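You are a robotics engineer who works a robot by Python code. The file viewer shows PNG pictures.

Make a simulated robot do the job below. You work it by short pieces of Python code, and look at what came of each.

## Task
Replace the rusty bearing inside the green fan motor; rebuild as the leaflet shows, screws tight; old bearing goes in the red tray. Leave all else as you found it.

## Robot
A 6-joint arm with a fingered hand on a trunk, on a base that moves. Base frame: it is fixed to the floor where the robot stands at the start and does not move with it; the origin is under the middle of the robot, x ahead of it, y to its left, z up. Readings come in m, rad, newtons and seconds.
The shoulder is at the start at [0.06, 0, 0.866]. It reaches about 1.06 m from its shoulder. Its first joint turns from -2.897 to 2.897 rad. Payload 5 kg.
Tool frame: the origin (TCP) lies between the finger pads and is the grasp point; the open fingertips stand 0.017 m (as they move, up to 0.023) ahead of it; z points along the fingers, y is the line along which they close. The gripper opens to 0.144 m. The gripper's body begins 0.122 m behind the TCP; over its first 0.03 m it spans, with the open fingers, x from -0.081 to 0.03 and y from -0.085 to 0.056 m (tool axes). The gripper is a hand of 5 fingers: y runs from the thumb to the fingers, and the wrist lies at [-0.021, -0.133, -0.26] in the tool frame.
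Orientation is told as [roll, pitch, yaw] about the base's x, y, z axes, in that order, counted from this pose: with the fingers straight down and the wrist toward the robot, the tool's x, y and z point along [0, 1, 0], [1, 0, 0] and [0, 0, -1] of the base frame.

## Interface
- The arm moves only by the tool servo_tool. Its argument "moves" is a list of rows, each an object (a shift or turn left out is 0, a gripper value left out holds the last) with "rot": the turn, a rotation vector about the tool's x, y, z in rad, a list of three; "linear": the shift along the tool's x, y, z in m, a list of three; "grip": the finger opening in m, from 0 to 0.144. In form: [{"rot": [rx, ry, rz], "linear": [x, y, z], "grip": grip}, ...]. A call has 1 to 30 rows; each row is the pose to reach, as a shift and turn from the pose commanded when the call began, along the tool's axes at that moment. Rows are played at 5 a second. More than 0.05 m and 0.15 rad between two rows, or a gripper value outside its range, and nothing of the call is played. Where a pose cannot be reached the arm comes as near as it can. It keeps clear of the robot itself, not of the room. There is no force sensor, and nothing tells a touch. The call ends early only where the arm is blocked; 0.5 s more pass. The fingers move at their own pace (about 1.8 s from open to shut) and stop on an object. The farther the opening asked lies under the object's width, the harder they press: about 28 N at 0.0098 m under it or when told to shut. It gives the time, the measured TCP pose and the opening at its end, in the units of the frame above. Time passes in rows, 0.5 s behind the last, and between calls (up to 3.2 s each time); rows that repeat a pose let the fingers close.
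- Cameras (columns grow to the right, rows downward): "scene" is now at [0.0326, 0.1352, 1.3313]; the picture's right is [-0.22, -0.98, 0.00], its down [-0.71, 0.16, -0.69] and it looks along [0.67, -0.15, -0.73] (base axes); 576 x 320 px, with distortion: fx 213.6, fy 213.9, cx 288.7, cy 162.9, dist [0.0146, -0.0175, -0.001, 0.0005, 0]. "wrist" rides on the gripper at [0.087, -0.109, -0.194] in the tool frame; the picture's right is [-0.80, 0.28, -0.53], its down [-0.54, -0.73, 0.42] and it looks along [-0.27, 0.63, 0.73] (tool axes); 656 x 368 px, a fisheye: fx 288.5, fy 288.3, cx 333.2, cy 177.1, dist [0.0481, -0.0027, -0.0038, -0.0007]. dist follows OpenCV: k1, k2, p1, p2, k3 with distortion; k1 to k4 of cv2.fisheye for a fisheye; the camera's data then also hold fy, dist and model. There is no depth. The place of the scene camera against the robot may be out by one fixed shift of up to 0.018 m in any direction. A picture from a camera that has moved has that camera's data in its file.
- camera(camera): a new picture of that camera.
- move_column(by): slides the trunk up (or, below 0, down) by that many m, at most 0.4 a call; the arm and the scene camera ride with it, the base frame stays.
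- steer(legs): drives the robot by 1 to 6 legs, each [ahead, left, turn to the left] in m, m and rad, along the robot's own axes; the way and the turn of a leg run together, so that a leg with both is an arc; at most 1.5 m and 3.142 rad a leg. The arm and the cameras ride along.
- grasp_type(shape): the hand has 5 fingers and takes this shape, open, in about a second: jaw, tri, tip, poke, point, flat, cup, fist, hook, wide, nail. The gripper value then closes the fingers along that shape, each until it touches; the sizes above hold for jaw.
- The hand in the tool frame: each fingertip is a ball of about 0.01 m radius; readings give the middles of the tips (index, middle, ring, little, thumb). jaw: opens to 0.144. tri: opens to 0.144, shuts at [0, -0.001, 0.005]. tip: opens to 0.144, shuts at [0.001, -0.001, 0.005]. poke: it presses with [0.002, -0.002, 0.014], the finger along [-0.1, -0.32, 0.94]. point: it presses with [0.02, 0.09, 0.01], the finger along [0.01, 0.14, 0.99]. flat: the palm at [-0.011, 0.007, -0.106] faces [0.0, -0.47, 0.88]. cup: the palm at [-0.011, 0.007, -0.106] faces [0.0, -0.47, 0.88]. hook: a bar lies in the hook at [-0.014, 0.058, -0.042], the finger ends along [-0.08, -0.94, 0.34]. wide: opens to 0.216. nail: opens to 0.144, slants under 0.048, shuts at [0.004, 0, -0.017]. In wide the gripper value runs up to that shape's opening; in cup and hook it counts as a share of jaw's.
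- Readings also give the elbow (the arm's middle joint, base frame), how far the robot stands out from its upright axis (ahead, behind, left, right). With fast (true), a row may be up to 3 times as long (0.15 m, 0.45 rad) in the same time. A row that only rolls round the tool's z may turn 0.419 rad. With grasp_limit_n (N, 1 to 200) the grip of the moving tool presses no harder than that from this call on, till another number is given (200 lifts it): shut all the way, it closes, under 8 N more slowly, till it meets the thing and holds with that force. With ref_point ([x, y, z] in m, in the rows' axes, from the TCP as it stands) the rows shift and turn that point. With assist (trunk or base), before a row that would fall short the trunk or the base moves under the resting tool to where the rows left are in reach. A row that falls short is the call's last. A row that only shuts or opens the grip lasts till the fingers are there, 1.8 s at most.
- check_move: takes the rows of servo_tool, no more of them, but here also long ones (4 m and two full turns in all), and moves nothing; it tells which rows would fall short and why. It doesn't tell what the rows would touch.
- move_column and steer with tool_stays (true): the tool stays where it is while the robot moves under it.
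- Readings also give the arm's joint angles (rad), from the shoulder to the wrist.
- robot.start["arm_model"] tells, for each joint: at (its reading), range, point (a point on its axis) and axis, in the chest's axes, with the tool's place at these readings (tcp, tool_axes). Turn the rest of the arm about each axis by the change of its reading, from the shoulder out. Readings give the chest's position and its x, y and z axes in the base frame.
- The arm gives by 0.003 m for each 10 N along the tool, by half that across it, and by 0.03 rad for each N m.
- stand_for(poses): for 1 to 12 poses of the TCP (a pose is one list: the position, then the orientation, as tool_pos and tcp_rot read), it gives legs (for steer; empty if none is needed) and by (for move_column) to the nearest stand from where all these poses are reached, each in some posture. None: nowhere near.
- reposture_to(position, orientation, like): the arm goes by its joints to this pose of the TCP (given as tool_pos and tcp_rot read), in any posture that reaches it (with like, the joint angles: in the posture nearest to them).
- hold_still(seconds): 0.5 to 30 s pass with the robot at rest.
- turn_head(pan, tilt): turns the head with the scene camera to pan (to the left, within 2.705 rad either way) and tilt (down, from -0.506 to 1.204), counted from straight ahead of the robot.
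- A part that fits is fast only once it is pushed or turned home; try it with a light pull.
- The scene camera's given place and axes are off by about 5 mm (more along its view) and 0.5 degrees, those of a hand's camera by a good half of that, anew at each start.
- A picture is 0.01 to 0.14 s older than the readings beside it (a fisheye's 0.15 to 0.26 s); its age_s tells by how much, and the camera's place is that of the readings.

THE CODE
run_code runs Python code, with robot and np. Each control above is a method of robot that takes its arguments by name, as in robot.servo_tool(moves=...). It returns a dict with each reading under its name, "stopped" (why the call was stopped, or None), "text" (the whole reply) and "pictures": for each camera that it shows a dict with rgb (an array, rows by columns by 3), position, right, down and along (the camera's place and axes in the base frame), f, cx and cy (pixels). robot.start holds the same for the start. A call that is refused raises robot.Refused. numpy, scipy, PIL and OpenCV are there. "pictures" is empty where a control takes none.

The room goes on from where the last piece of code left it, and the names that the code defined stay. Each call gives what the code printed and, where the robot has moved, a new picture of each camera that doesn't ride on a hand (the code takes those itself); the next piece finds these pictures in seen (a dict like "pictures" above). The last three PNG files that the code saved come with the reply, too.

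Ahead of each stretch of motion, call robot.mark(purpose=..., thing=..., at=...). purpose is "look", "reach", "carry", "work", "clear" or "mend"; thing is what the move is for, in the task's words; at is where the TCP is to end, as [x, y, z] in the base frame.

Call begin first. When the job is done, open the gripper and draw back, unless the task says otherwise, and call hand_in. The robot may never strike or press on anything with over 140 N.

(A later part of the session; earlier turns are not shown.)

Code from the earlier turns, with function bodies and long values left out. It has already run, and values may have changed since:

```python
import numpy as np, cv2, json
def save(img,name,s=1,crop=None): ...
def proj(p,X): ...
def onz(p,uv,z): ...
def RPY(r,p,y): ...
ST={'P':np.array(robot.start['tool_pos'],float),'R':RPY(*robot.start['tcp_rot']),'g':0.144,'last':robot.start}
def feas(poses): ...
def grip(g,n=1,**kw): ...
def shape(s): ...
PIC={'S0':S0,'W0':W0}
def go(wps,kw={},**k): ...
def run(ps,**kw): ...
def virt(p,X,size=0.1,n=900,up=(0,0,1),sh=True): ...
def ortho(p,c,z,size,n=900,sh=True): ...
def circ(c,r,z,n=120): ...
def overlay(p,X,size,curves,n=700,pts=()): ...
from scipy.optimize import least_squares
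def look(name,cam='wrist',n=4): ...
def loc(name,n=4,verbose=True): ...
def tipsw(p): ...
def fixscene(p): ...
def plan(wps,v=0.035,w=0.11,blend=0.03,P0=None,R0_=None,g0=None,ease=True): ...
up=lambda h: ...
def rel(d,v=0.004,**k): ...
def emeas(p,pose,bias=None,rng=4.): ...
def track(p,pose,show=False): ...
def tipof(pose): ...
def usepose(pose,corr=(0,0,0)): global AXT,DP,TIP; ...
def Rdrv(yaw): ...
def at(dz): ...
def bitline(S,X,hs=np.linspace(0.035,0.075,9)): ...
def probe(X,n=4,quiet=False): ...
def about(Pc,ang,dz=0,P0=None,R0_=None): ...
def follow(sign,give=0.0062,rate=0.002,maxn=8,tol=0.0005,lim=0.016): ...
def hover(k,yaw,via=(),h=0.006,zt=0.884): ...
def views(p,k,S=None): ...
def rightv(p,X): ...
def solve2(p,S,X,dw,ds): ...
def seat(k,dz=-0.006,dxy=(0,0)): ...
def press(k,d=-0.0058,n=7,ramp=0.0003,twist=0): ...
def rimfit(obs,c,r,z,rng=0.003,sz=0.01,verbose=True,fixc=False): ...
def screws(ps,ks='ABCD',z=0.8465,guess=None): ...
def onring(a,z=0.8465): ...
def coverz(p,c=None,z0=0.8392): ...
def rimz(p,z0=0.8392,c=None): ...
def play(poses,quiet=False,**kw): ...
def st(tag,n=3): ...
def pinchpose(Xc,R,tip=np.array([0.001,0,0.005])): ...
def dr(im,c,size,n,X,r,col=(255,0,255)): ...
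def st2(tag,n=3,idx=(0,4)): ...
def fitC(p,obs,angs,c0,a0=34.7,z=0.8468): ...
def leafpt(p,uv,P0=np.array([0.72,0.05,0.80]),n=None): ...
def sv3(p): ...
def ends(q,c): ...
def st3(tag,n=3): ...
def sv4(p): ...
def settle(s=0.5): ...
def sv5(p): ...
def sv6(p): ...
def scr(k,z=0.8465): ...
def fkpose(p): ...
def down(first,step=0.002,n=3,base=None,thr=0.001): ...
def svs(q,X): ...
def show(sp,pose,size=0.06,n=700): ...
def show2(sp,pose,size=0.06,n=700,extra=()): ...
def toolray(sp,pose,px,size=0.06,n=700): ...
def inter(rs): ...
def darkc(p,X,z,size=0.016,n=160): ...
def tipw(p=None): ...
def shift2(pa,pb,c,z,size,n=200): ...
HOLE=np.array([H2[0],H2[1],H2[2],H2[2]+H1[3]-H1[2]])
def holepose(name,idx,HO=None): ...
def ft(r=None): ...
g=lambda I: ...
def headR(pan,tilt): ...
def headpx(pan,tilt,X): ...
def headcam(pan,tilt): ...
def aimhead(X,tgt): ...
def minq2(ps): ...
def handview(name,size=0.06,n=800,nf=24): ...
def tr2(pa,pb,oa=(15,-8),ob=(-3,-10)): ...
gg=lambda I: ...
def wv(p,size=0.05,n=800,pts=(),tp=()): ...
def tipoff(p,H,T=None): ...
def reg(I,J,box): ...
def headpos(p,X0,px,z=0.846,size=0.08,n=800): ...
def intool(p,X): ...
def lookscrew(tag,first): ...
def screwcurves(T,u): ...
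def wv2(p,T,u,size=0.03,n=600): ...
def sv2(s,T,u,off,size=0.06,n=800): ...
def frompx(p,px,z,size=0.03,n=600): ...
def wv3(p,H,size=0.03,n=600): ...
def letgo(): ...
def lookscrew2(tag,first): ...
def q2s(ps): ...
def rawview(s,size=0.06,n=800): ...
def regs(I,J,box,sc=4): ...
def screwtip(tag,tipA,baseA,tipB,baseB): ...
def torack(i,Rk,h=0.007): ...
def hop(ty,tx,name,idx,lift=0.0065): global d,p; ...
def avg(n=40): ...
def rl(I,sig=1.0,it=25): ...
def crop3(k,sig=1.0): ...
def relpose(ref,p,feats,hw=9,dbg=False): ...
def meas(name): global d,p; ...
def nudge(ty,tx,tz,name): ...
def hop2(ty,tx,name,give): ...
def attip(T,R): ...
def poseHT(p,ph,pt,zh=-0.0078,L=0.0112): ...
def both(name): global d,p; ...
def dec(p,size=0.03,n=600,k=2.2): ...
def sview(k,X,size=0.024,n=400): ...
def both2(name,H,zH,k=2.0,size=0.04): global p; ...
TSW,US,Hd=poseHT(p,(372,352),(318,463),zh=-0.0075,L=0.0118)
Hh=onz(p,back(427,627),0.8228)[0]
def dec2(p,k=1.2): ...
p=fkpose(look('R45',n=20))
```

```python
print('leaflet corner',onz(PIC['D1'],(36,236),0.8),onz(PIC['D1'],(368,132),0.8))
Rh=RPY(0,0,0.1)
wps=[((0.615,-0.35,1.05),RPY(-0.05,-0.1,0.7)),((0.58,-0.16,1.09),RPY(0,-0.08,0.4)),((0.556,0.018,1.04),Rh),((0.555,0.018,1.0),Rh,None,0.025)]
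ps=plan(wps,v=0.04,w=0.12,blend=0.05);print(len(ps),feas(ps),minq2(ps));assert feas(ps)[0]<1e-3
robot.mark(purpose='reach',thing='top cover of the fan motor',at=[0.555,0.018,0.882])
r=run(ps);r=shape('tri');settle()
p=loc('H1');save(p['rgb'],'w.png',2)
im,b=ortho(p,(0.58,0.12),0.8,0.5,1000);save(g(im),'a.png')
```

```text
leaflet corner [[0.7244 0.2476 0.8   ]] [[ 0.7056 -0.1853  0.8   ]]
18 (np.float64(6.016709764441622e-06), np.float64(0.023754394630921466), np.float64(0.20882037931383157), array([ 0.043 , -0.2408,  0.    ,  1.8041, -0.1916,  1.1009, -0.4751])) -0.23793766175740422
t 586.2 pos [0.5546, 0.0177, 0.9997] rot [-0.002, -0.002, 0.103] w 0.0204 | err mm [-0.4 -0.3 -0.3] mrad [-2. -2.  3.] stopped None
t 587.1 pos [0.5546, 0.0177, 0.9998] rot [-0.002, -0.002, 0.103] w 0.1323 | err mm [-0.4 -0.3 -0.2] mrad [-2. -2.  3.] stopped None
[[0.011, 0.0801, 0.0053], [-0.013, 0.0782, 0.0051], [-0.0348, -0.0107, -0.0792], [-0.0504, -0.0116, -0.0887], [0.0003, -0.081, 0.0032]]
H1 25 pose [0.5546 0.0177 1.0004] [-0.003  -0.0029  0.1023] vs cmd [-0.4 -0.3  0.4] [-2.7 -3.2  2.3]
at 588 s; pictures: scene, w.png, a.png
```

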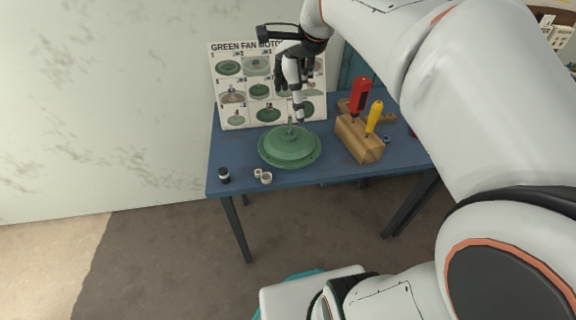

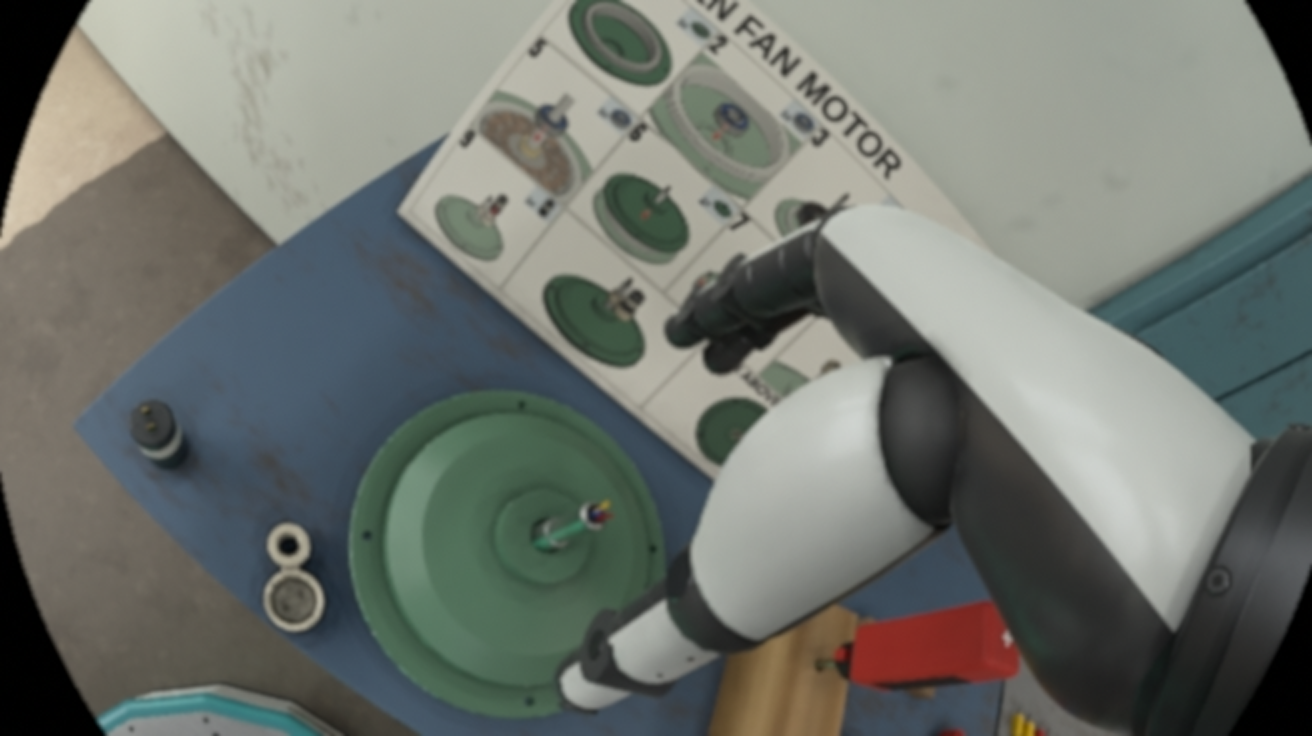

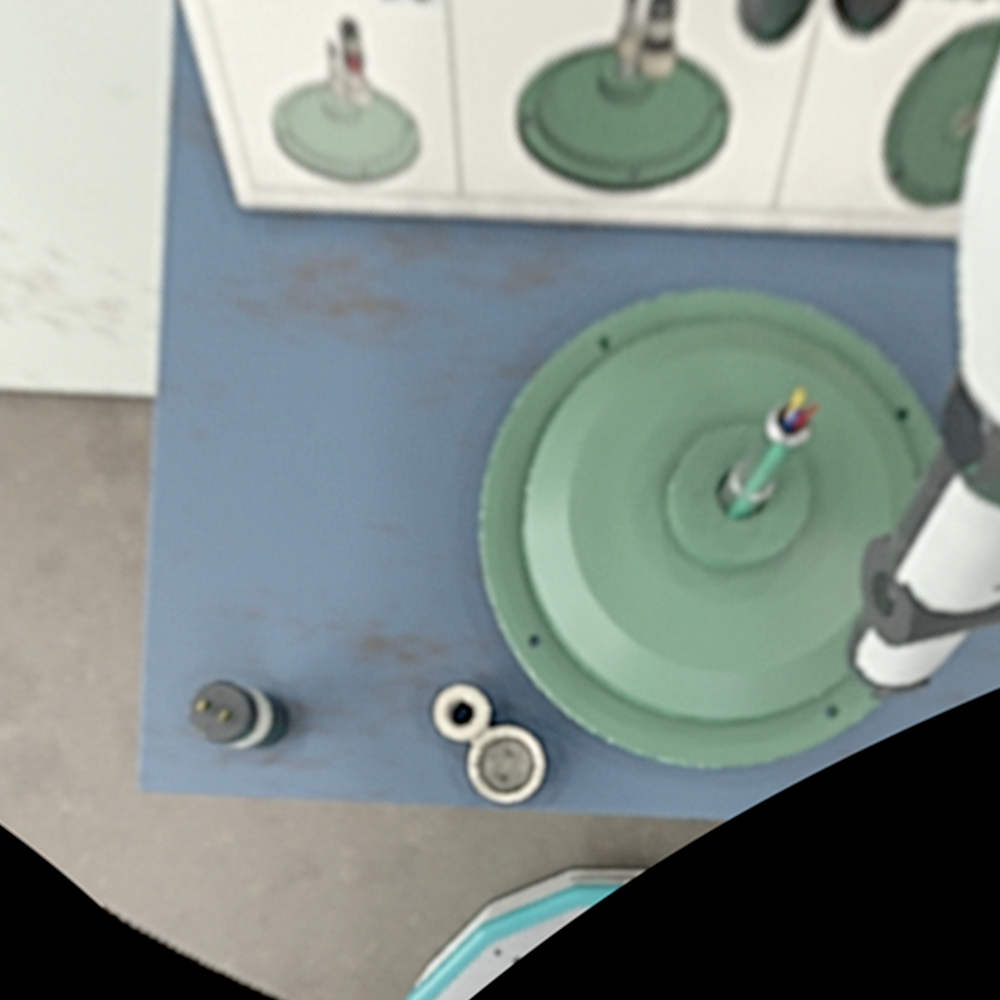

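```python
p=PIC['H1'];im,b=ortho(p,(0.58,0.12),0.8,0.5,1000)
Hs=[]
for px in [(604,343),(534,640),(831,712),(902,414)]:
    X=onz(p,proj(p,b(*px)),0.8392)[0];Hs.append(darkc(p,X,0.8392,0.014))
Hs=np.array(Hs);Cc_=Hs.mean(0);print(Hs,Cc_,np.linalg.norm(Hs-Cc_,axis=1),np.degrees(np.arctan2(*(Hs-Cc_)[:,[1,0]].T)))
COV0=(Cc_.copy(),Hs.copy())
save(g(overlay(p,np.r_[Cc_[:2],0.88],0.12,[circ(Cc_,0.0265,0.8817),circ(Cc_,0.0095,0.8817),circ(Cc_,0.0265,0.867),circ(Cc_,0.006,0.944)],900)),'a.png')
```

```text
[[ 0.6358  0.0702  0.8392]
 [ 0.5027  0.1019  0.8392]
 [ 0.4709 -0.0321  0.8392]
 [ 0.6041 -0.0632  0.8392]] [0.5534 0.0192 0.8392] [0.0969 0.097  0.0971 0.0968] [  31.7544  121.5023 -148.1326  -58.3769]
at 588 s; pictures: a.png
```

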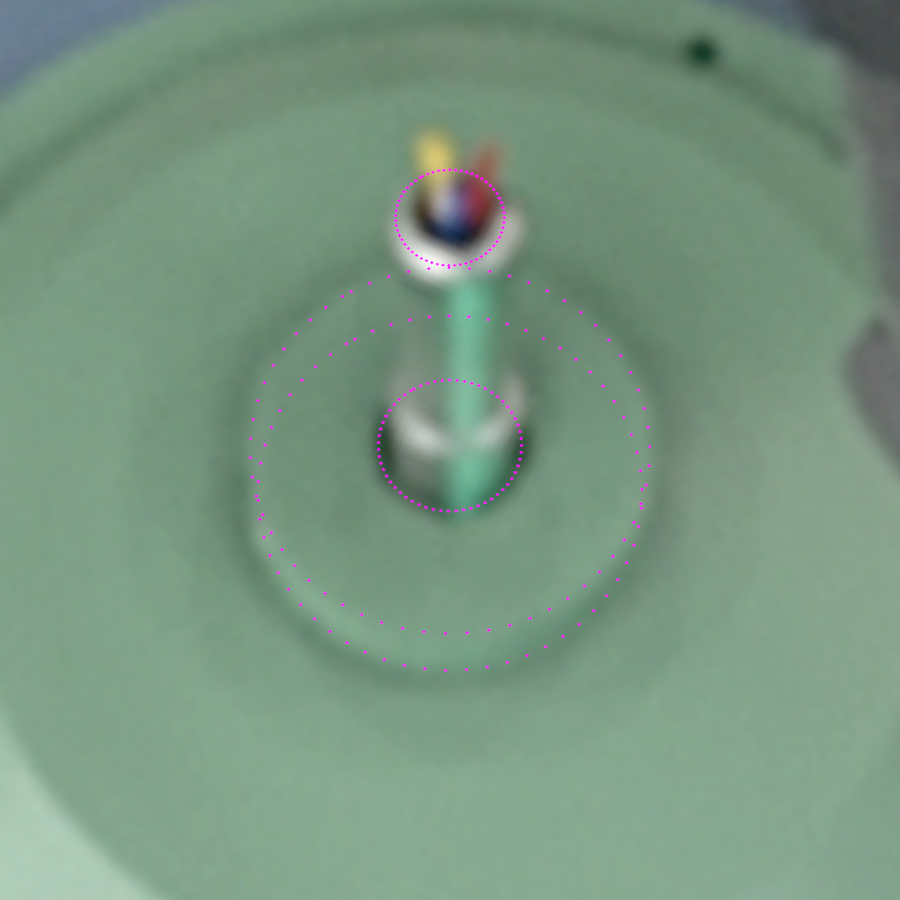

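```python
HUBT=np.array([-0.002,0.001,0])
Phub=np.r_[Cc_[:2],0.884]-Rh@HUBT-np.array([-0.0003,-0.0002,0.001])
r=go([(Phub+up(0.05),Rh,0.085,0.02),(Phub+up(0.008),Rh,0.066,0.012),(Phub,Rh,0.066,0.004)]);settle();print(r['fingertips'])
p=loc('H2');print(intool(p,np.r_[Cc_[:2],0.877])*1000, tipsw(p)[[0,1,4]])
save(g(overlay(p,np.r_[Cc_[:2],0.88],0.14,[circ(Cc_,0.0265,0.8817),circ(Cc_,0.0265,0.867)],900,pts=tipsw(p)[[0,1,4]])),'a.png')
```

```text
t 590.4 pos [0.5507, 0.0202, 0.8849] rot [-0.002, -0.002, 0.103] w 0.0664 | err mm [-1.8 -1.1  1.9] mrad [-2. -2.  3.] stopped None
[[0.011, 0.0428, 0.0047], [-0.0111, 0.0425, 0.0056], [-0.0348, -0.0107, -0.0792], [-0.0511, -0.0118, -0.0876], [0.0002, -0.0441, 0.0038]]
H2 25 pose [0.5515 0.0209 0.8848] [-0.0011  0.0005  0.1031] vs cmd [-1.  -0.4  1.8] [-1.2  0.3  3.1]
[-1.8643  1.7363  7.8288] [[0.5929 0.0363 0.8801]
 [0.5949 0.0142 0.8792]
 [0.5076 0.0166 0.881 ]]
at 591 s; pictures: scene, a.png
```

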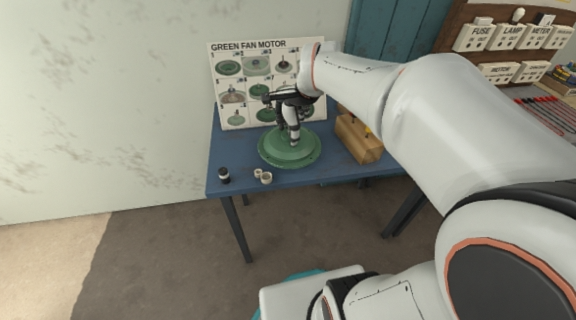

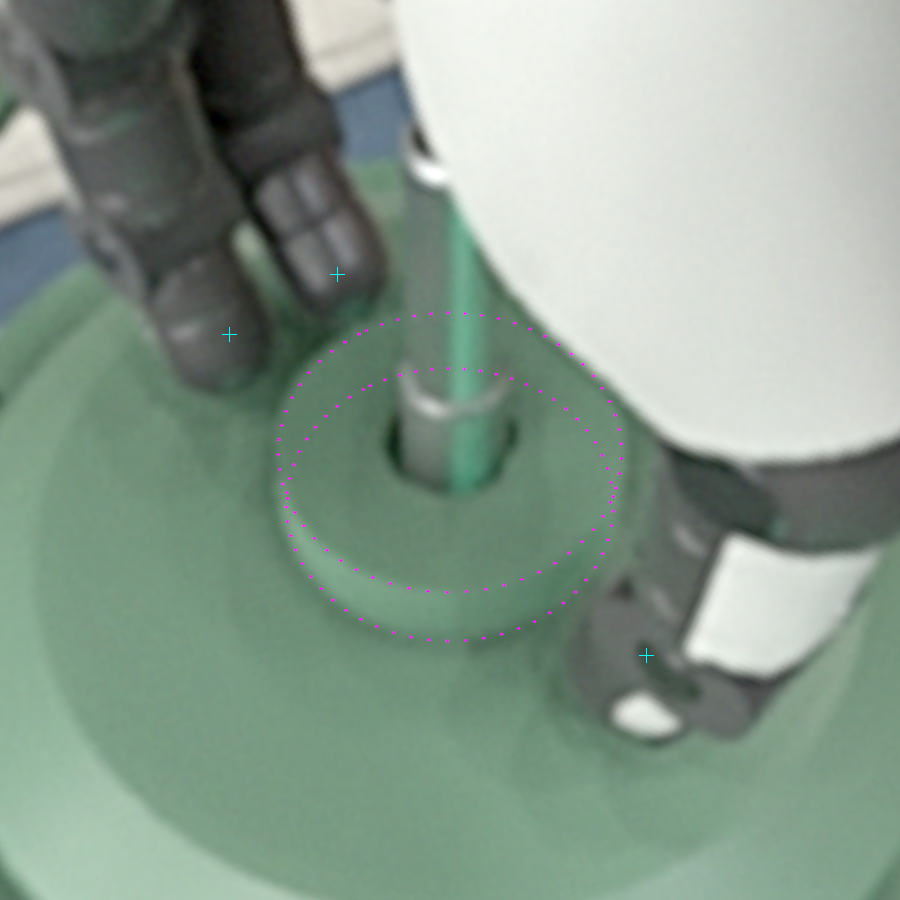

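```python
r=rel(np.array([0.0007,0,-0.0042]),v=0.002);settle();p=loc('H3');print(tipsw(p)[[0,1,4]])
r=grip(0.035,grasp_limit_n=12);settle();print(np.array(r['fingertips'])[[0,1,4]])
p=loc('H4');T=tipsw(p)[[0,1,4]];print(T,np.linalg.norm(T[:,:2]-Cc_[:2],axis=1))
save(g(overlay(p,np.r_[Cc_[:2],0.88],0.14,[circ(Cc_,0.0265,0.8817),circ(Cc_,0.0265,0.867)],900,pts=T)),'a.png')
```

```text
t 592.0 pos [0.553, 0.0211, 0.8833] rot [-0.002, -0.007, 0.103] w 0.0664 | err mm [-0.2 -0.2  4.5] mrad [-1. -7.  3.] stopped None
H3 25 pose [0.5529 0.0207 0.882 ] [-0.0024 -0.0035  0.1031] vs cmd [-0.3 -0.6  3.2] [-2.  -3.7  3.1]
[[0.5944 0.0361 0.8774]
 [0.5966 0.013  0.8775]
 [0.5091 0.0164 0.878 ]]
t 593.4 pos [0.5516, 0.0206, 0.8831] rot [-0.002, -0.005, 0.103] w 0.0485 | err mm [-1.6 -0.7  4.3] mrad [-1. -5.  3.] stopped None
[[ 0.0121  0.0321  0.0051]
 [-0.0119  0.0339  0.0042]
 [ 0.0003 -0.0345  0.0037]]
H4 25 pose [0.5527 0.0209 0.8831] [-0.0016 -0.0041  0.1043] vs cmd [-0.5 -0.5  4.3] [-1.2 -4.3  4.3]
[[0.5833 0.0362 0.878 ]
 [0.5877 0.0125 0.8791]
 [0.5184 0.0176 0.8793]] [0.0344 0.0349 0.0351]
at 594 s; pictures: scene, a.png
```

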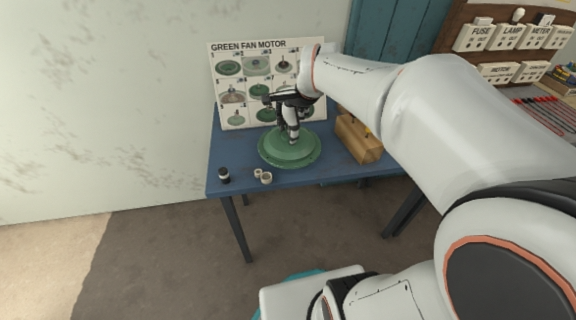

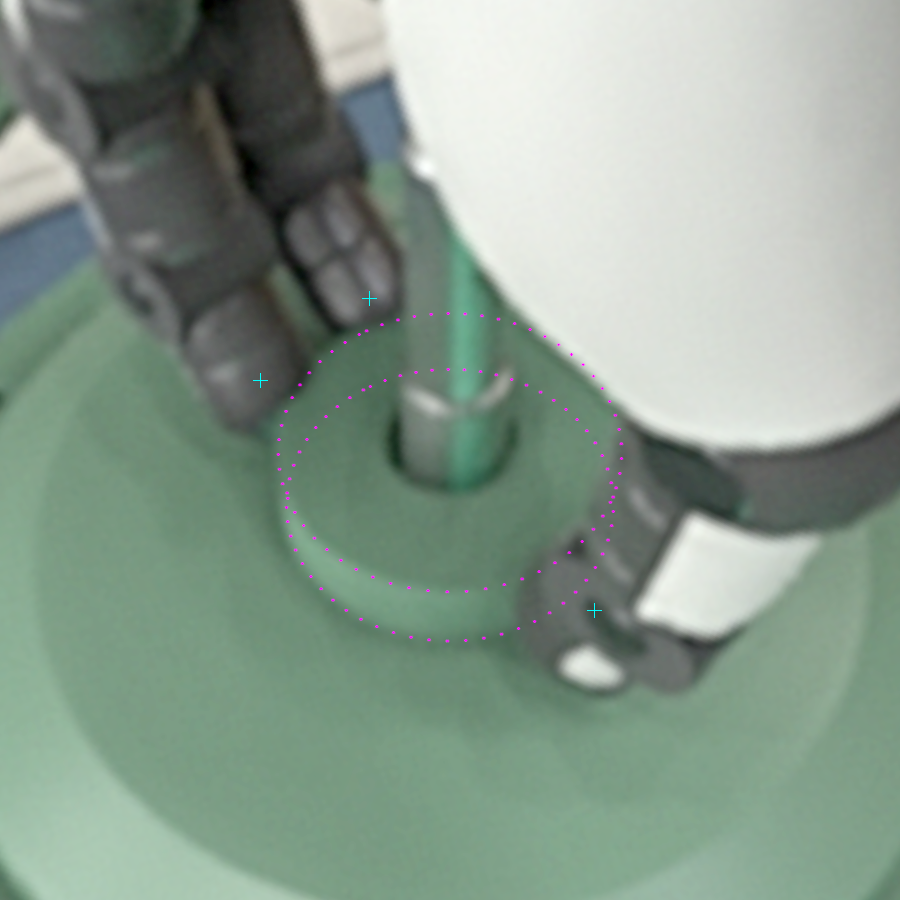

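```python
robot.mark(purpose='carry',thing='top cover of the fan motor',at=[0.60,0.245,0.85])
r=rel(up(0.009),v=0.0012);settle();print(np.array(r['fingertips'])[[0,1,4]])
p=loc('H5');T=tipsw(p)[[0,1,4]];print(T,np.linalg.norm(T[:,:2]-Cc_[:2],axis=1))
def holesz(p,z0,c0=None,idx=(0,1,2,3),H0=None):
    """fit shift of the cover from its holes"""
    H0=COV0[1] if H0 is None else H0
    X=np.array([darkc(p,np.r_[H0[i,:2]+(0 if c0 is None else c0),z0],z0,0.016) for i in idx]);uv=proj(p,X)
    s_=least_squares(lambda d:(proj(p,H0[list(idx)]+d)-uv).ravel(),np.r_[0,0,z0-0.8392],x_scale=1e-3);return s_.x*1000,np.round(s_.fun,1)
print(holesz(p,0.842,idx=(0,1,2)))
save(np.hstack([PIC['H4']['rgb'],p['rgb']]),'w.png',1.3)
```

```text
t 596.3 pos [0.5521, 0.0201, 0.8936] rot [-0.005, -0.005, 0.101] w 0.0382 | err mm [-1.1 -1.2  5.8] mrad [-4. -5.  1.] stopped None
[[ 0.0123  0.0247  0.0038]
 [-0.0122  0.0287  0.0041]
 [ 0.0001 -0.0254  0.0032]]
H5 25 pose [0.5536 0.0196 0.8934] [-0.0036 -0.0033  0.101 ] vs cmd [ 0.4 -1.7  5.6] [-3.2 -3.7  1. ]
[[0.5769 0.0344 0.8896]
 [0.5834 0.0104 0.8894]
 [0.5283 0.0172 0.8901]] [0.028  0.0312 0.0252]
(array([ 0.2825, -0.1619,  1.1189]), array([ 0. ,  0.1, -0.1, -0.1,  0. ,  0. ]))
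at 597 s; pictures: scene, w.png
```

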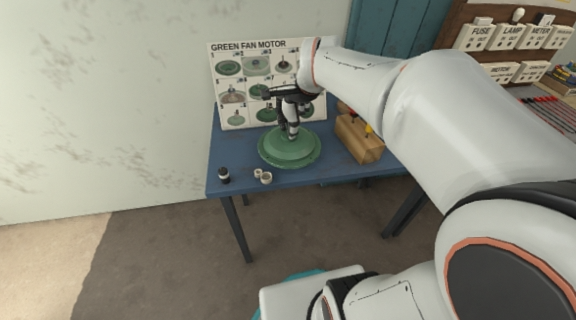

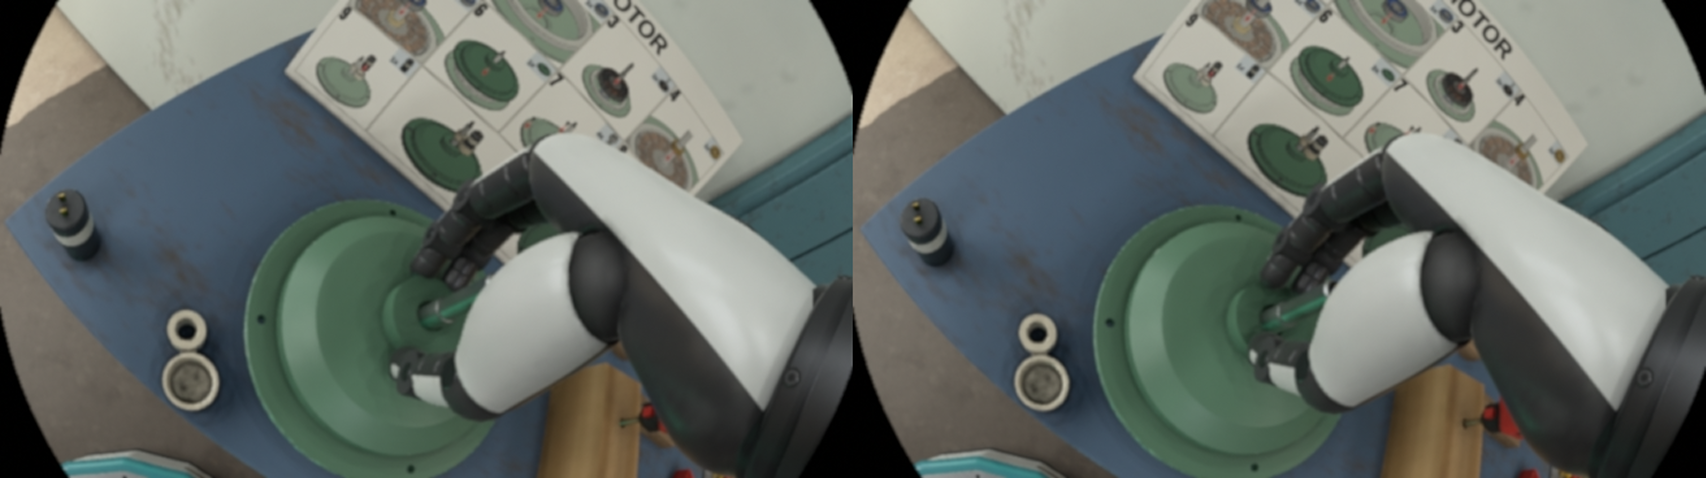

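```python
robot.mark(purpose='mend',thing='top cover of the fan motor',at=[float(v) for v in Phub])
Pg=ST['P']-up(0.009)+np.array([0.0005,0.0005,0])
ST['g']=0.04
r=go([(ST['P']+up(0.004),Rh,0.066,0.0015),(Pg,Rh,0.066,0.004)]);settle()
p=loc('H6');print(tipsw(p)[[0,1,4]])
r=grip(0.035,grasp_limit_n=200);settle()
def state(name):
    global p
    p=loc(name,verbose=False);T=tipsw(p)[[0,1,4]];h=holesz(p,0.841,idx=(0,1,2))[0]
    print('give %.1f'%((p['pose'][0][2]-ST['P'][2])*1000),'tips z',np.round(T[:,2]*1000,1),'r',np.round(np.linalg.norm(T[:,:2]-Cc_[:2]-h[:2]/1000,axis=1)*1000,1),'cover',np.round(h,1),'w',ST['last']['gripper_width'])
state('H7')
for i in range(2):
    r=rel(up(0.0025),v=0.003,ease=False);settle();state('H8')
```

```text
t 599.4 pos [0.5525, 0.0216, 0.8826] rot [-0.002, -0.003, 0.103] w 0.0651 | err mm [-1.2 -0.2  3.8] mrad [-2. -3.  3.] stopped None
H6 25 pose [0.5537 0.0211 0.8819] [-0.0014 -0.0029  0.1041] vs cmd [-0.  -0.7  3.1] [-1.1 -3.   4.1]
[[0.5939 0.0383 0.8761]
 [0.5979 0.0128 0.8767]
 [0.5092 0.016  0.8776]]
t 600.9 pos [0.5529, 0.0209, 0.8824] rot [0.0, -0.009, 0.104] w 0.0454 | err mm [-0.8 -0.9  3.6] mrad [ 1. -9.  4.] stopped None
give 4.5 tips z [877.  878.7 878.7] r [32.8 33.6 34.5] cover [ 0.1 -0.2  1.5] w 0.0428
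t 602.1 pos [0.5536, 0.0211, 0.8957] rot [-0.001, -0.015, 0.101] w 0.036 | err mm [-0.1 -0.7 14.4] mrad [  1. -15.   1.] stopped None
give 14.5 tips z [893.2 893.  895.7] r [19.1 21.7 14. ] cover [ 0.8 -0.7  1.5] w 0.0285
t 603.4 pos [0.5542, 0.021, 0.8978] rot [0.0, -0.007, 0.104] w 0.0292 | err mm [ 0.5 -0.8 14. ] mrad [ 1. -7.  4.] stopped None
give 13.6 tips z [893.1 893.3 894. ] r [23.9 27.6 18.5] cover [ 0.9 -0.9  1.2] w 0.0296
at 604 s; pictures: scene
```

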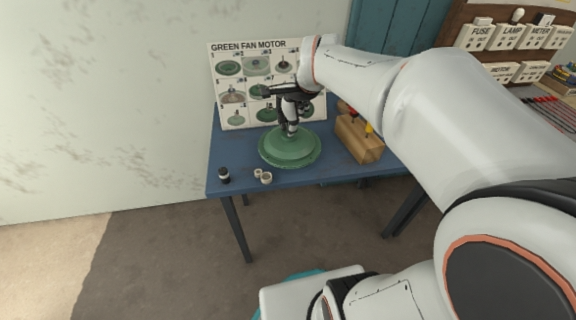

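```python
ST['g']=0.03
r=go([(ST['P']+up(0.014),Rh,0.03,0.007),(ST['P']+up(0.014),Rh,0.066)],v=0.004);r=grip(0.066)
r=go([(Pg+up(0.0008),Rh,0.066,0.004)]);settle();state('H9')
r=grip(0.035,grasp_limit_n=8);settle();state('H10')
for i in range(3):
    r=rel(up(0.0017),v=0.003,ease=False);settle();state('H11')
```

```text
t 605.8 pos [0.5528, 0.0212, 0.8993] rot [-0.002, -0.002, 0.102] w 0.0639 | err mm [-0.9 -0.6  1.5] mrad [-2. -2.  2.] stopped None
t 606.1 pos [0.5529, 0.0212, 0.8993] rot [-0.002, -0.002, 0.102] w 0.0639 | err mm [-0.8 -0.6  1.5] mrad [-2. -2.  2.] stopped None
t 608.0 pos [0.553, 0.0215, 0.8817] rot [-0.001, -0.007, 0.104] w 0.0656 | err mm [-0.7 -0.3  2.1] mrad [-0. -7.  4.] stopped None
give 2.5 tips z [875.9 877.6 877.3] r [44.9 43.9 43.7] cover [ 0.7 -0.7  1.2] w 0.0654
t 609.8 pos [0.554, 0.0205, 0.8835] rot [-0.003, -0.01, 0.102] w 0.0436 | err mm [ 0.3 -1.3  3.9] mrad [ -2. -10.   2.] stopped None
give 4.2 tips z [878.4 878.5 879.6] r [32.7 35.  34.1] cover [ 0.5 -0.7  1.2] w 0.0428
t 611.0 pos [0.5542, 0.0206, 0.8839] rot [0.0, -0.009, 0.104] w 0.0392 | err mm [ 0.5 -1.2  2.6] mrad [ 1. -9.  4.] stopped None
give 3.0 tips z [877.9 878.1 880.5] r [31.3 33.2 32.4] cover [ 0.7 -0.8  1. ] w 0.0385
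t 612.1 pos [0.554, 0.0216, 0.8874] rot [-0.001, -0.004, 0.103] w 0.0402 | err mm [ 0.3 -0.2  4.4] mrad [-1. -4.  3.] stopped None
give 4.5 tips z [882.3 881.9 882.7] r [31.1 31.6 31.2] cover [ 0.9 -0.6  1.2] w 0.0386
t 612.9 pos [0.5541, 0.0219, 0.8887] rot [-0.001, -0.004, 0.103] w 0.0383 | err mm [0.4 0.1 4. ] mrad [-1. -4.  3.] stopped None
give 3.4 tips z [882.4 882.5 883.8] r [30.5 31.4 31.1] cover [ 0.8 -0.6  1.3] w 0.0383
at 613 s; pictures: scene
```

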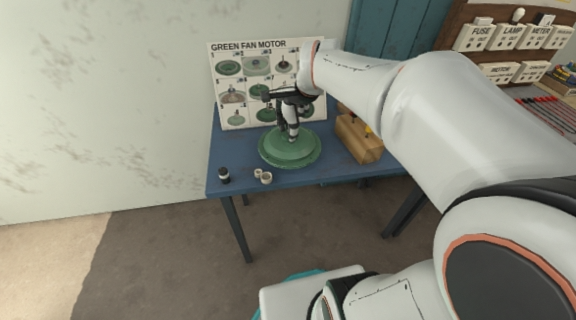

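```python
p=loc('H12',n=16);T=tipsw(p)[[0,1,4]];c2=Cc_+np.array([0.0007,-0.0007,0.0012])
a=g(overlay(p,np.r_[Cc_[:2],0.88],0.10,[circ(c2,0.0265,0.8829),circ(c2,0.0265,0.8682)],800,pts=T))
b=g(virt(p,np.r_[Cc_[:2],0.88],0.10,800)[0]);save(np.hstack([a,b]),'a.png')
s=fixscene(look('sH12','scene',30));save(g(virt(s,np.r_[Cc_[:2],0.90],0.25,900)[0]),'b.png')
print(ST['last']['fingertips'])
```

```text
H12 25 pose [0.5541 0.0214 0.888 ] [-0.0008 -0.001   0.1041] vs cmd [ 0.4 -0.4  3.3] [-0.6 -1.1  4.1]
[[0.0135, 0.0256, 0.0057], [-0.0123, 0.0298, 0.0056], [-0.0364, -0.006, -0.0931], [-0.0523, -0.008, -0.0998], [0.0, -0.0311, 0.0042]]
at 613 s; pictures: a.png, b.png
```

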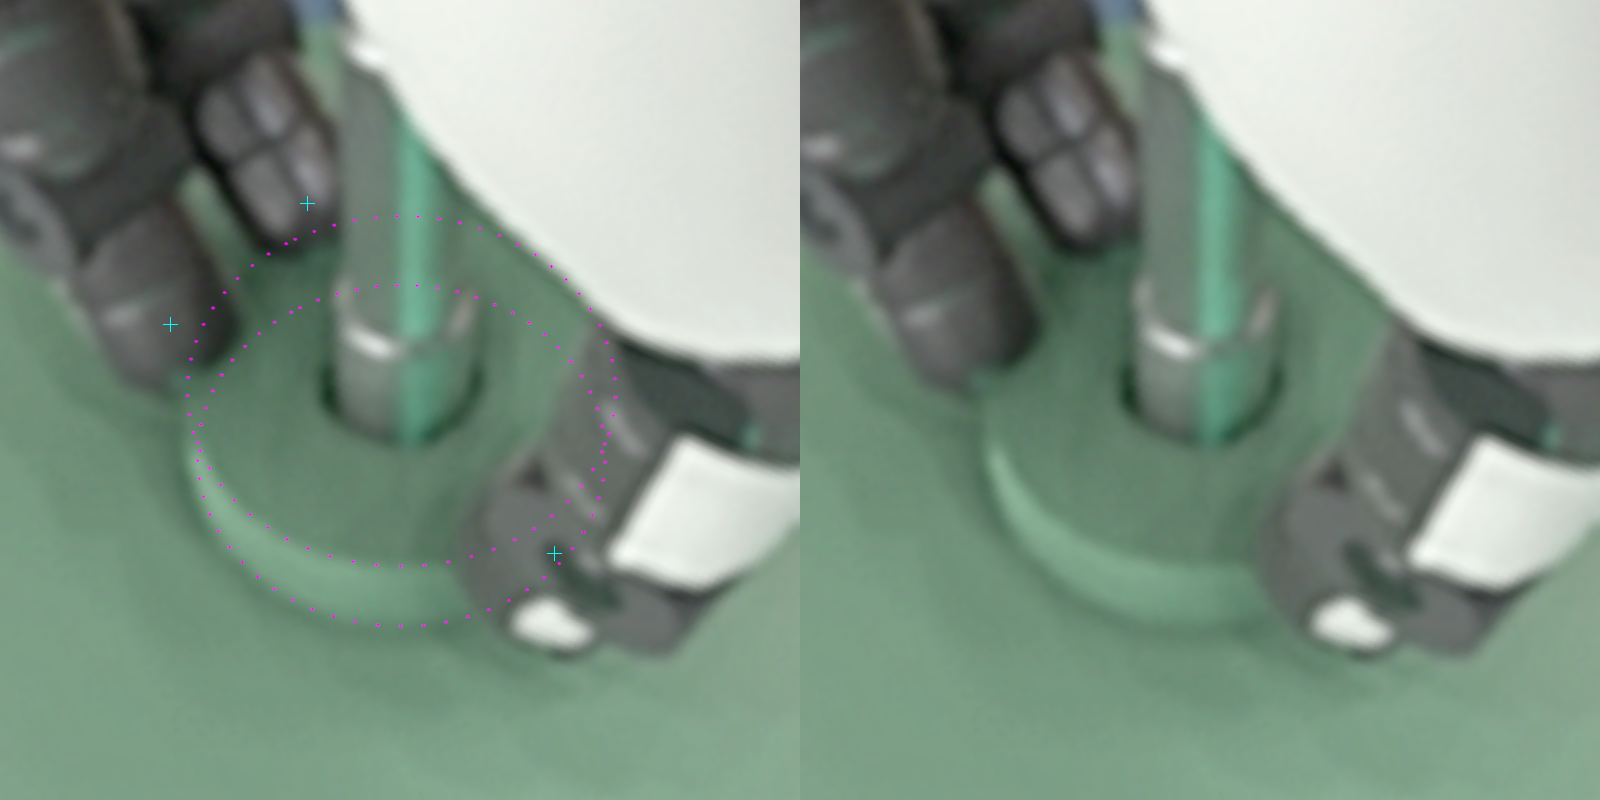

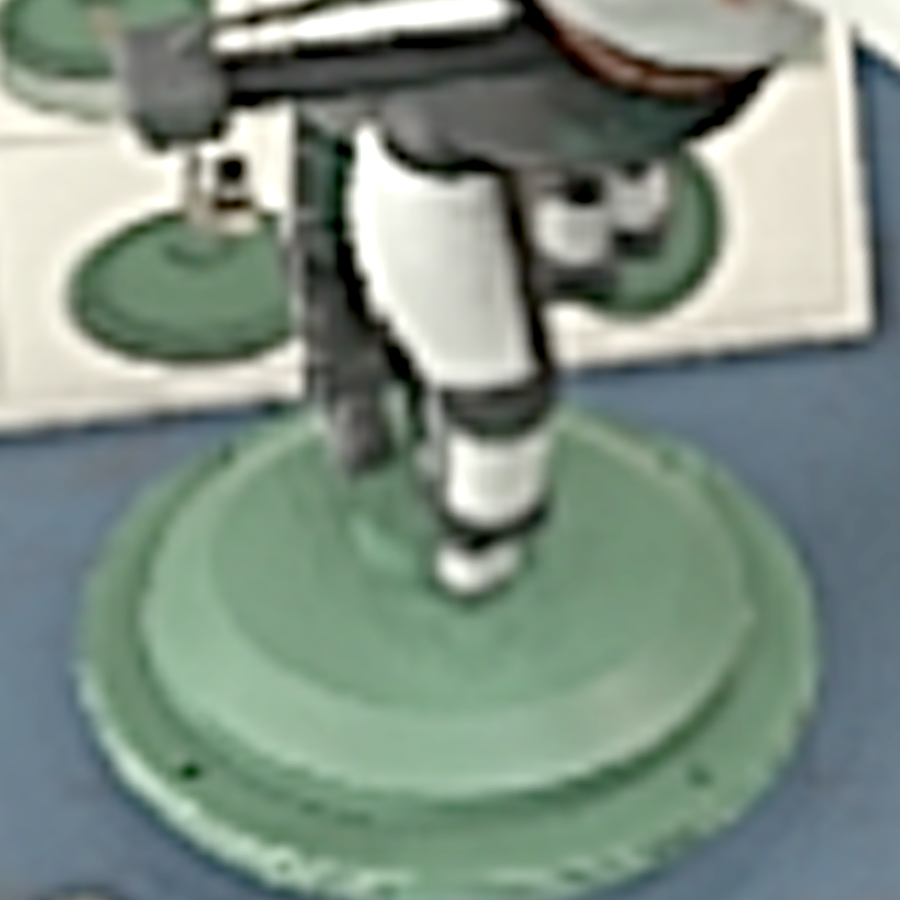

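```python
ST['g']=0.038
r=play([(ST['P']+up(0.002),Rh,0.05),(ST['P']+up(0.008),Rh,0.066),(ST['P']+up(0.02),Rh,0.075),(ST['P']+up(0.025),Rh,0.08)])
r=shape('jaw');ST['g']=0.144
r=go([(ST['P']-up(0.005),Rh,0.062,0.001)]);r=grip(0.062);settle();print(r['fingertips'])
p=loc('J1',n=8);T=tipsw(p);print(T)
save(np.hstack([g(virt(PIC['H2'],PIC['H2']['pose'][0]+up(0.02),0.18,800)[0]),g(virt(p,p['pose'][0]+up(0.02),0.18,800)[0])]),'a.png')
```

```text
t 614.7 pos [0.5533, 0.0206, 0.9118] rot [-0.001, -0.002, 0.103] w 0.0737 | err mm [-0.4 -1.2  2.1] mrad [-1. -2.  3.] stopped None
t 615.7 pos [0.5535, 0.0207, 0.9115] rot [0.001, -0.002, 0.105] w 0.1413 | err mm [-0.2 -1.1  1.8] mrad [ 1. -2.  5.] stopped None
[[0.0093, 0.0814, 0.0052], [-0.0158, 0.0814, 0.0058], [-0.0376, 0.071, 0.0022], [-0.0634, 0.0711, -0.0228], [0.0002, -0.0823, 0.003]]
t 618.6 pos [0.5531, 0.0221, 0.907] rot [-0.001, -0.002, 0.103] w 0.0601 | err mm [-0.6  0.3  2.3] mrad [-1. -2.  3.] stopped None
t 618.9 pos [0.5531, 0.0221, 0.907] rot [-0.001, -0.002, 0.103] w 0.0615 | err mm [-0.6  0.3  2.3] mrad [-1. -2.  3.] stopped None
[[0.0084, 0.0418, 0.0056], [-0.0152, 0.0412, 0.0066], [-0.0389, 0.0416, -0.0003], [-0.0616, 0.0449, -0.0164], [0.0008, -0.0418, 0.0039]]
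J1 23 pose [0.5535 0.0211 0.9068] [-0.0012  0.0007  0.1029] vs cmd [-0.2 -0.7  2.1] [-1.3  0.5  2.9]
[[ 0.5943  0.0337  0.9011]
 [ 0.5961  0.0102  0.9002]
 [ 0.5989 -0.0133  0.9071]
 [ 0.6045 -0.0355  0.9232]
 [ 0.5119  0.0176  0.9029]]
at 619 s; pictures: scene, a.png
```

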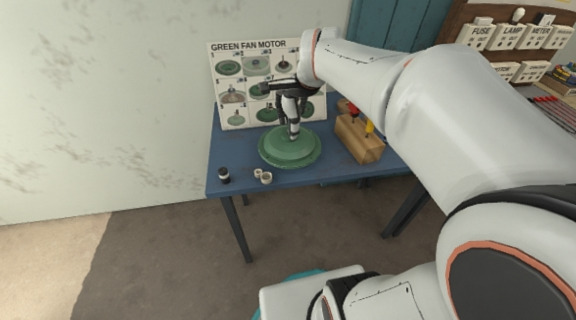

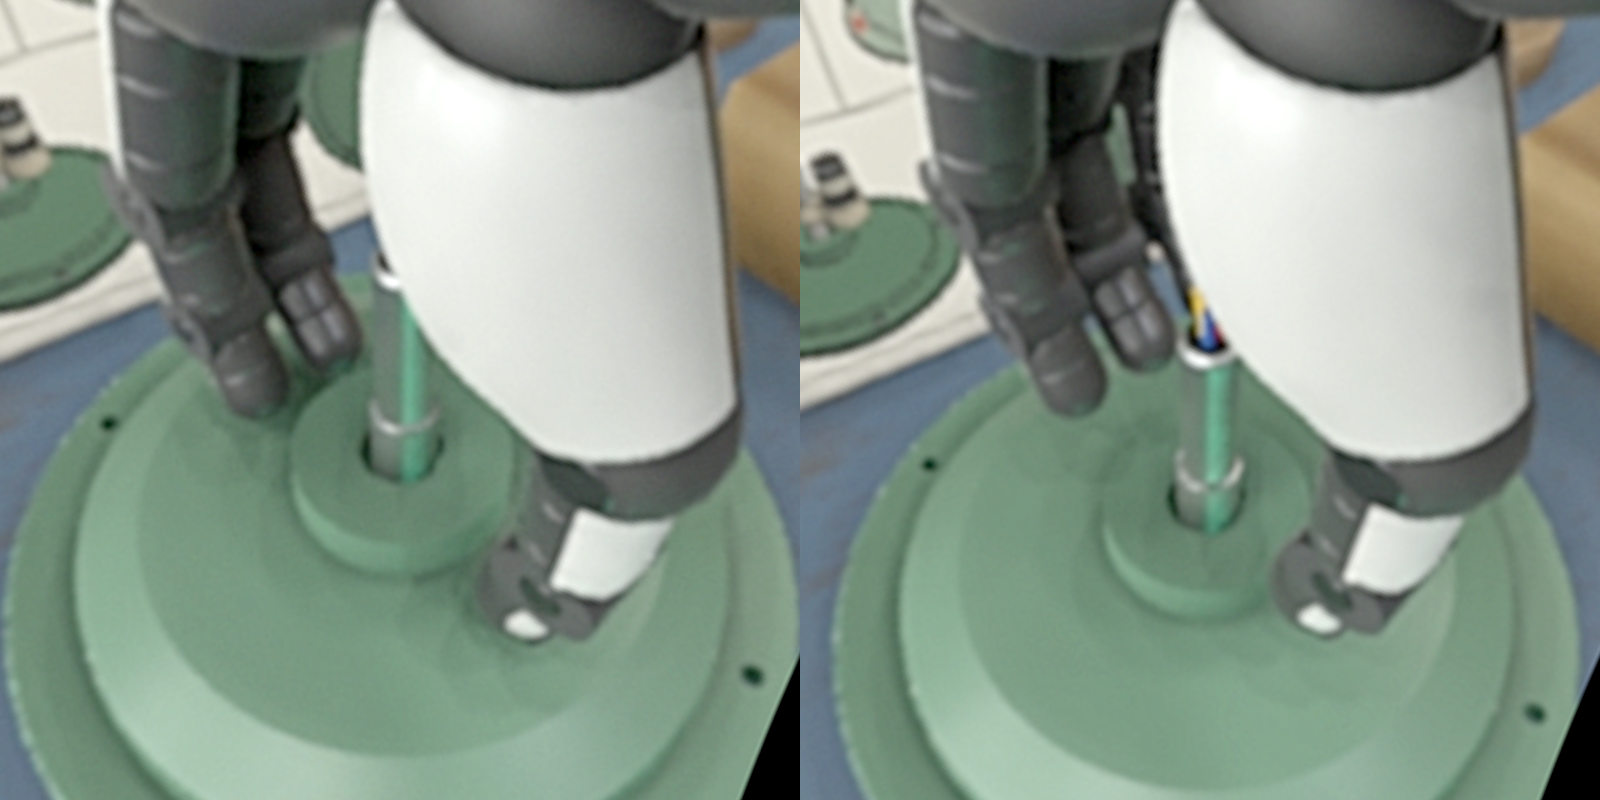

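```python
c=[]
X=np.r_[Cc_[:2],0.8817]
for k,p_ in PIC.items():
    if p_.get('model')=='fisheye' and 'pose' in p_ and k[0] in 'BCDHJ':
        v=X-p_['position'];uv=proj(p_,X)[0]
        if 20<uv[0]<640 and 10<uv[1]<358: c.append((int(np.degrees(np.arctan2(-v[2],np.hypot(*v[:2])))),round(float(np.linalg.norm(v)),2),k))
print(sorted(c)[::-1][:14])
def boost(k):
    q=dict(PIC[k]);q['rgb']=np.clip(rl(q['rgb'],0.9,20),0,255).astype(np.uint8)
    im=virt(q,X,0.04,400,sh=False)[0].astype(float);return np.clip((im/110)**0.6*255,0,255).astype(np.uint8)
ks=['C1','C3','C5','B1','B3','B5','H1','J1'];ims=[boost(k) for k in ks]
save(np.vstack([np.hstack(ims[:4]),np.hstack(ims[4:])]),'a.png')
im=virt(PIC['D1'],onz(PIC['D1'],(120,40),0.9)[0],0.3,900)[0];save(PIC['H1']['rgb'],'w.png',5,crop=(200,0,460,200))
```

```text
[(66, 0.34, 'H1'), (61, 0.21, 'B5'), (60, 0.21, 'C5'), (58, 0.21, 'C1'), (58, 0.21, 'B1'), (57, 0.26, 'J1'), (56, 0.25, 'H8'), (55, 0.25, 'H5'), (55, 0.24, 'H12'), (55, 0.24, 'H11'), (55, 0.19, 'C2'), (55, 0.18, 'B2'), (54, 0.24, 'H9'), (54, 0.24, 'H7')]
at 619 s; pictures: a.png, w.png
```

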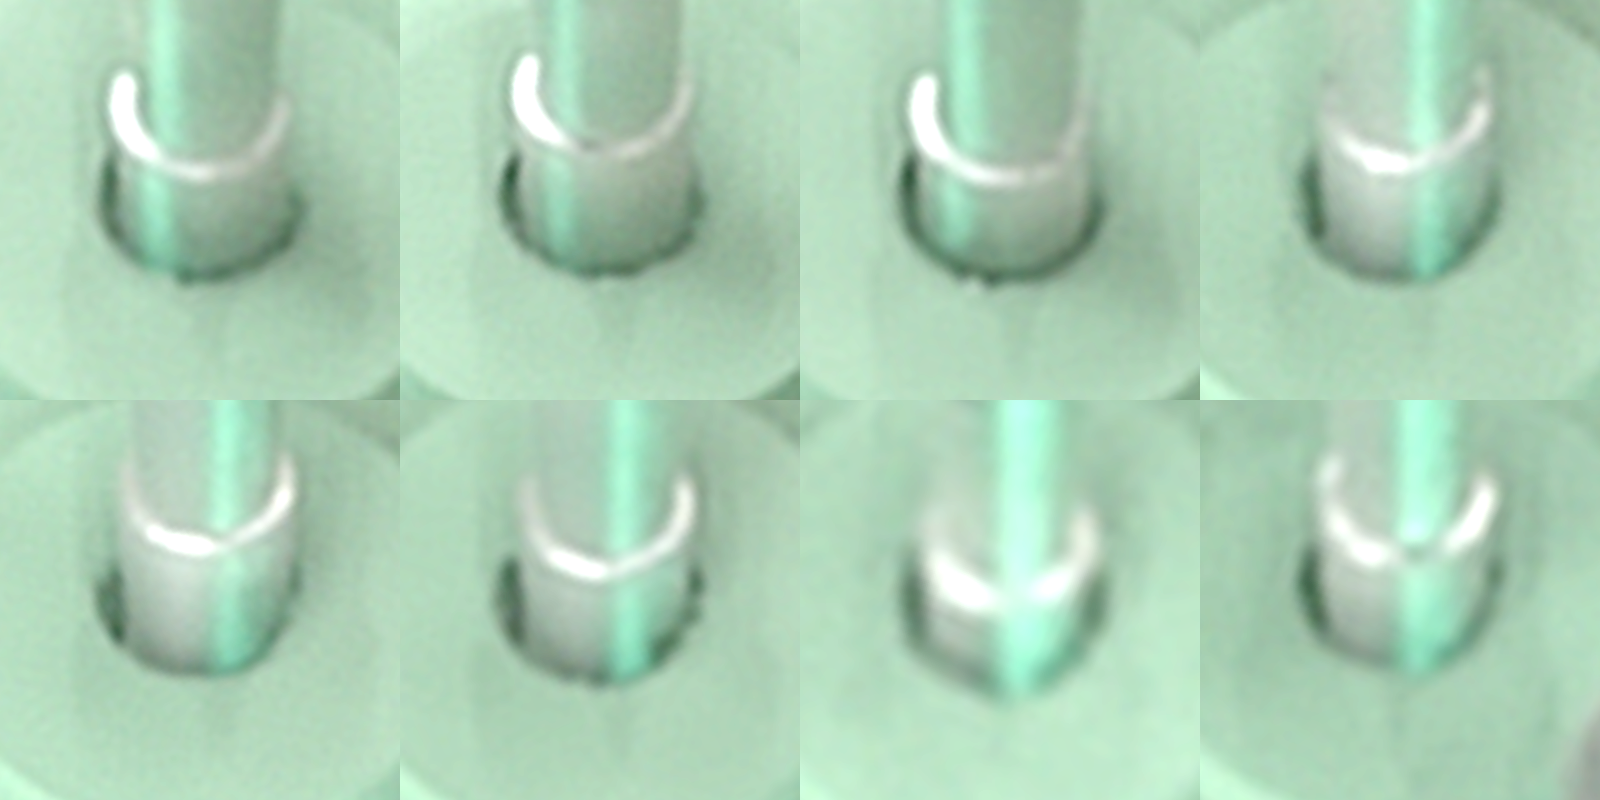

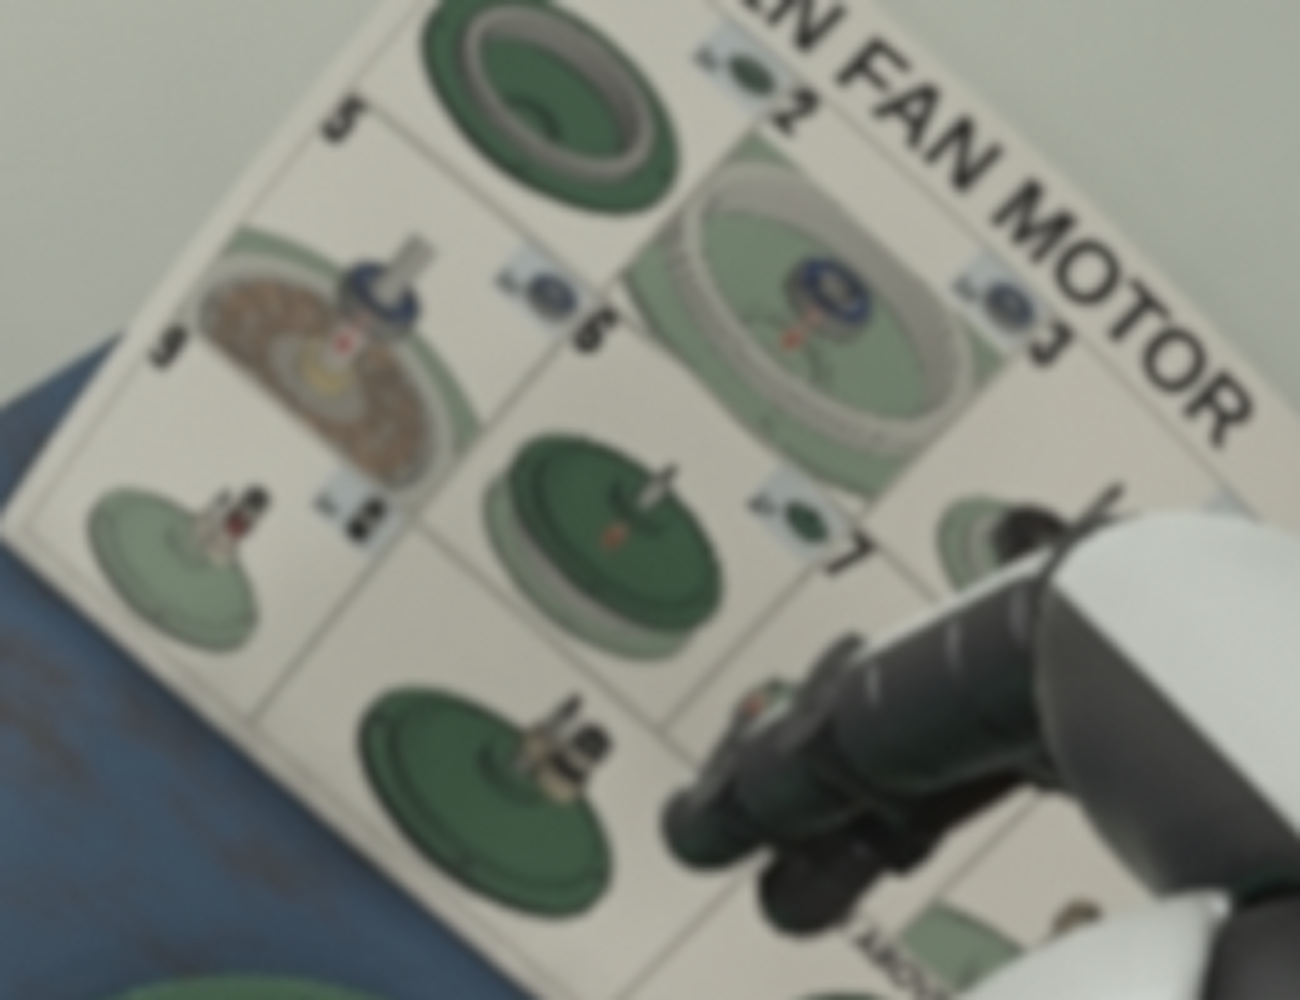

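```python
import inspect
p=look('K0');s=look('sK0','scene')
save(p['rgb'],'a.png',2);save(s['rgb'],'b.png',2.2)
im,_,_=virt(PIC['S0'],(0.56,-0.03,0.85),0.7,1000);save(im,'c.png')
```

```text
at 619 s; pictures: a.png, b.png, c.png
```

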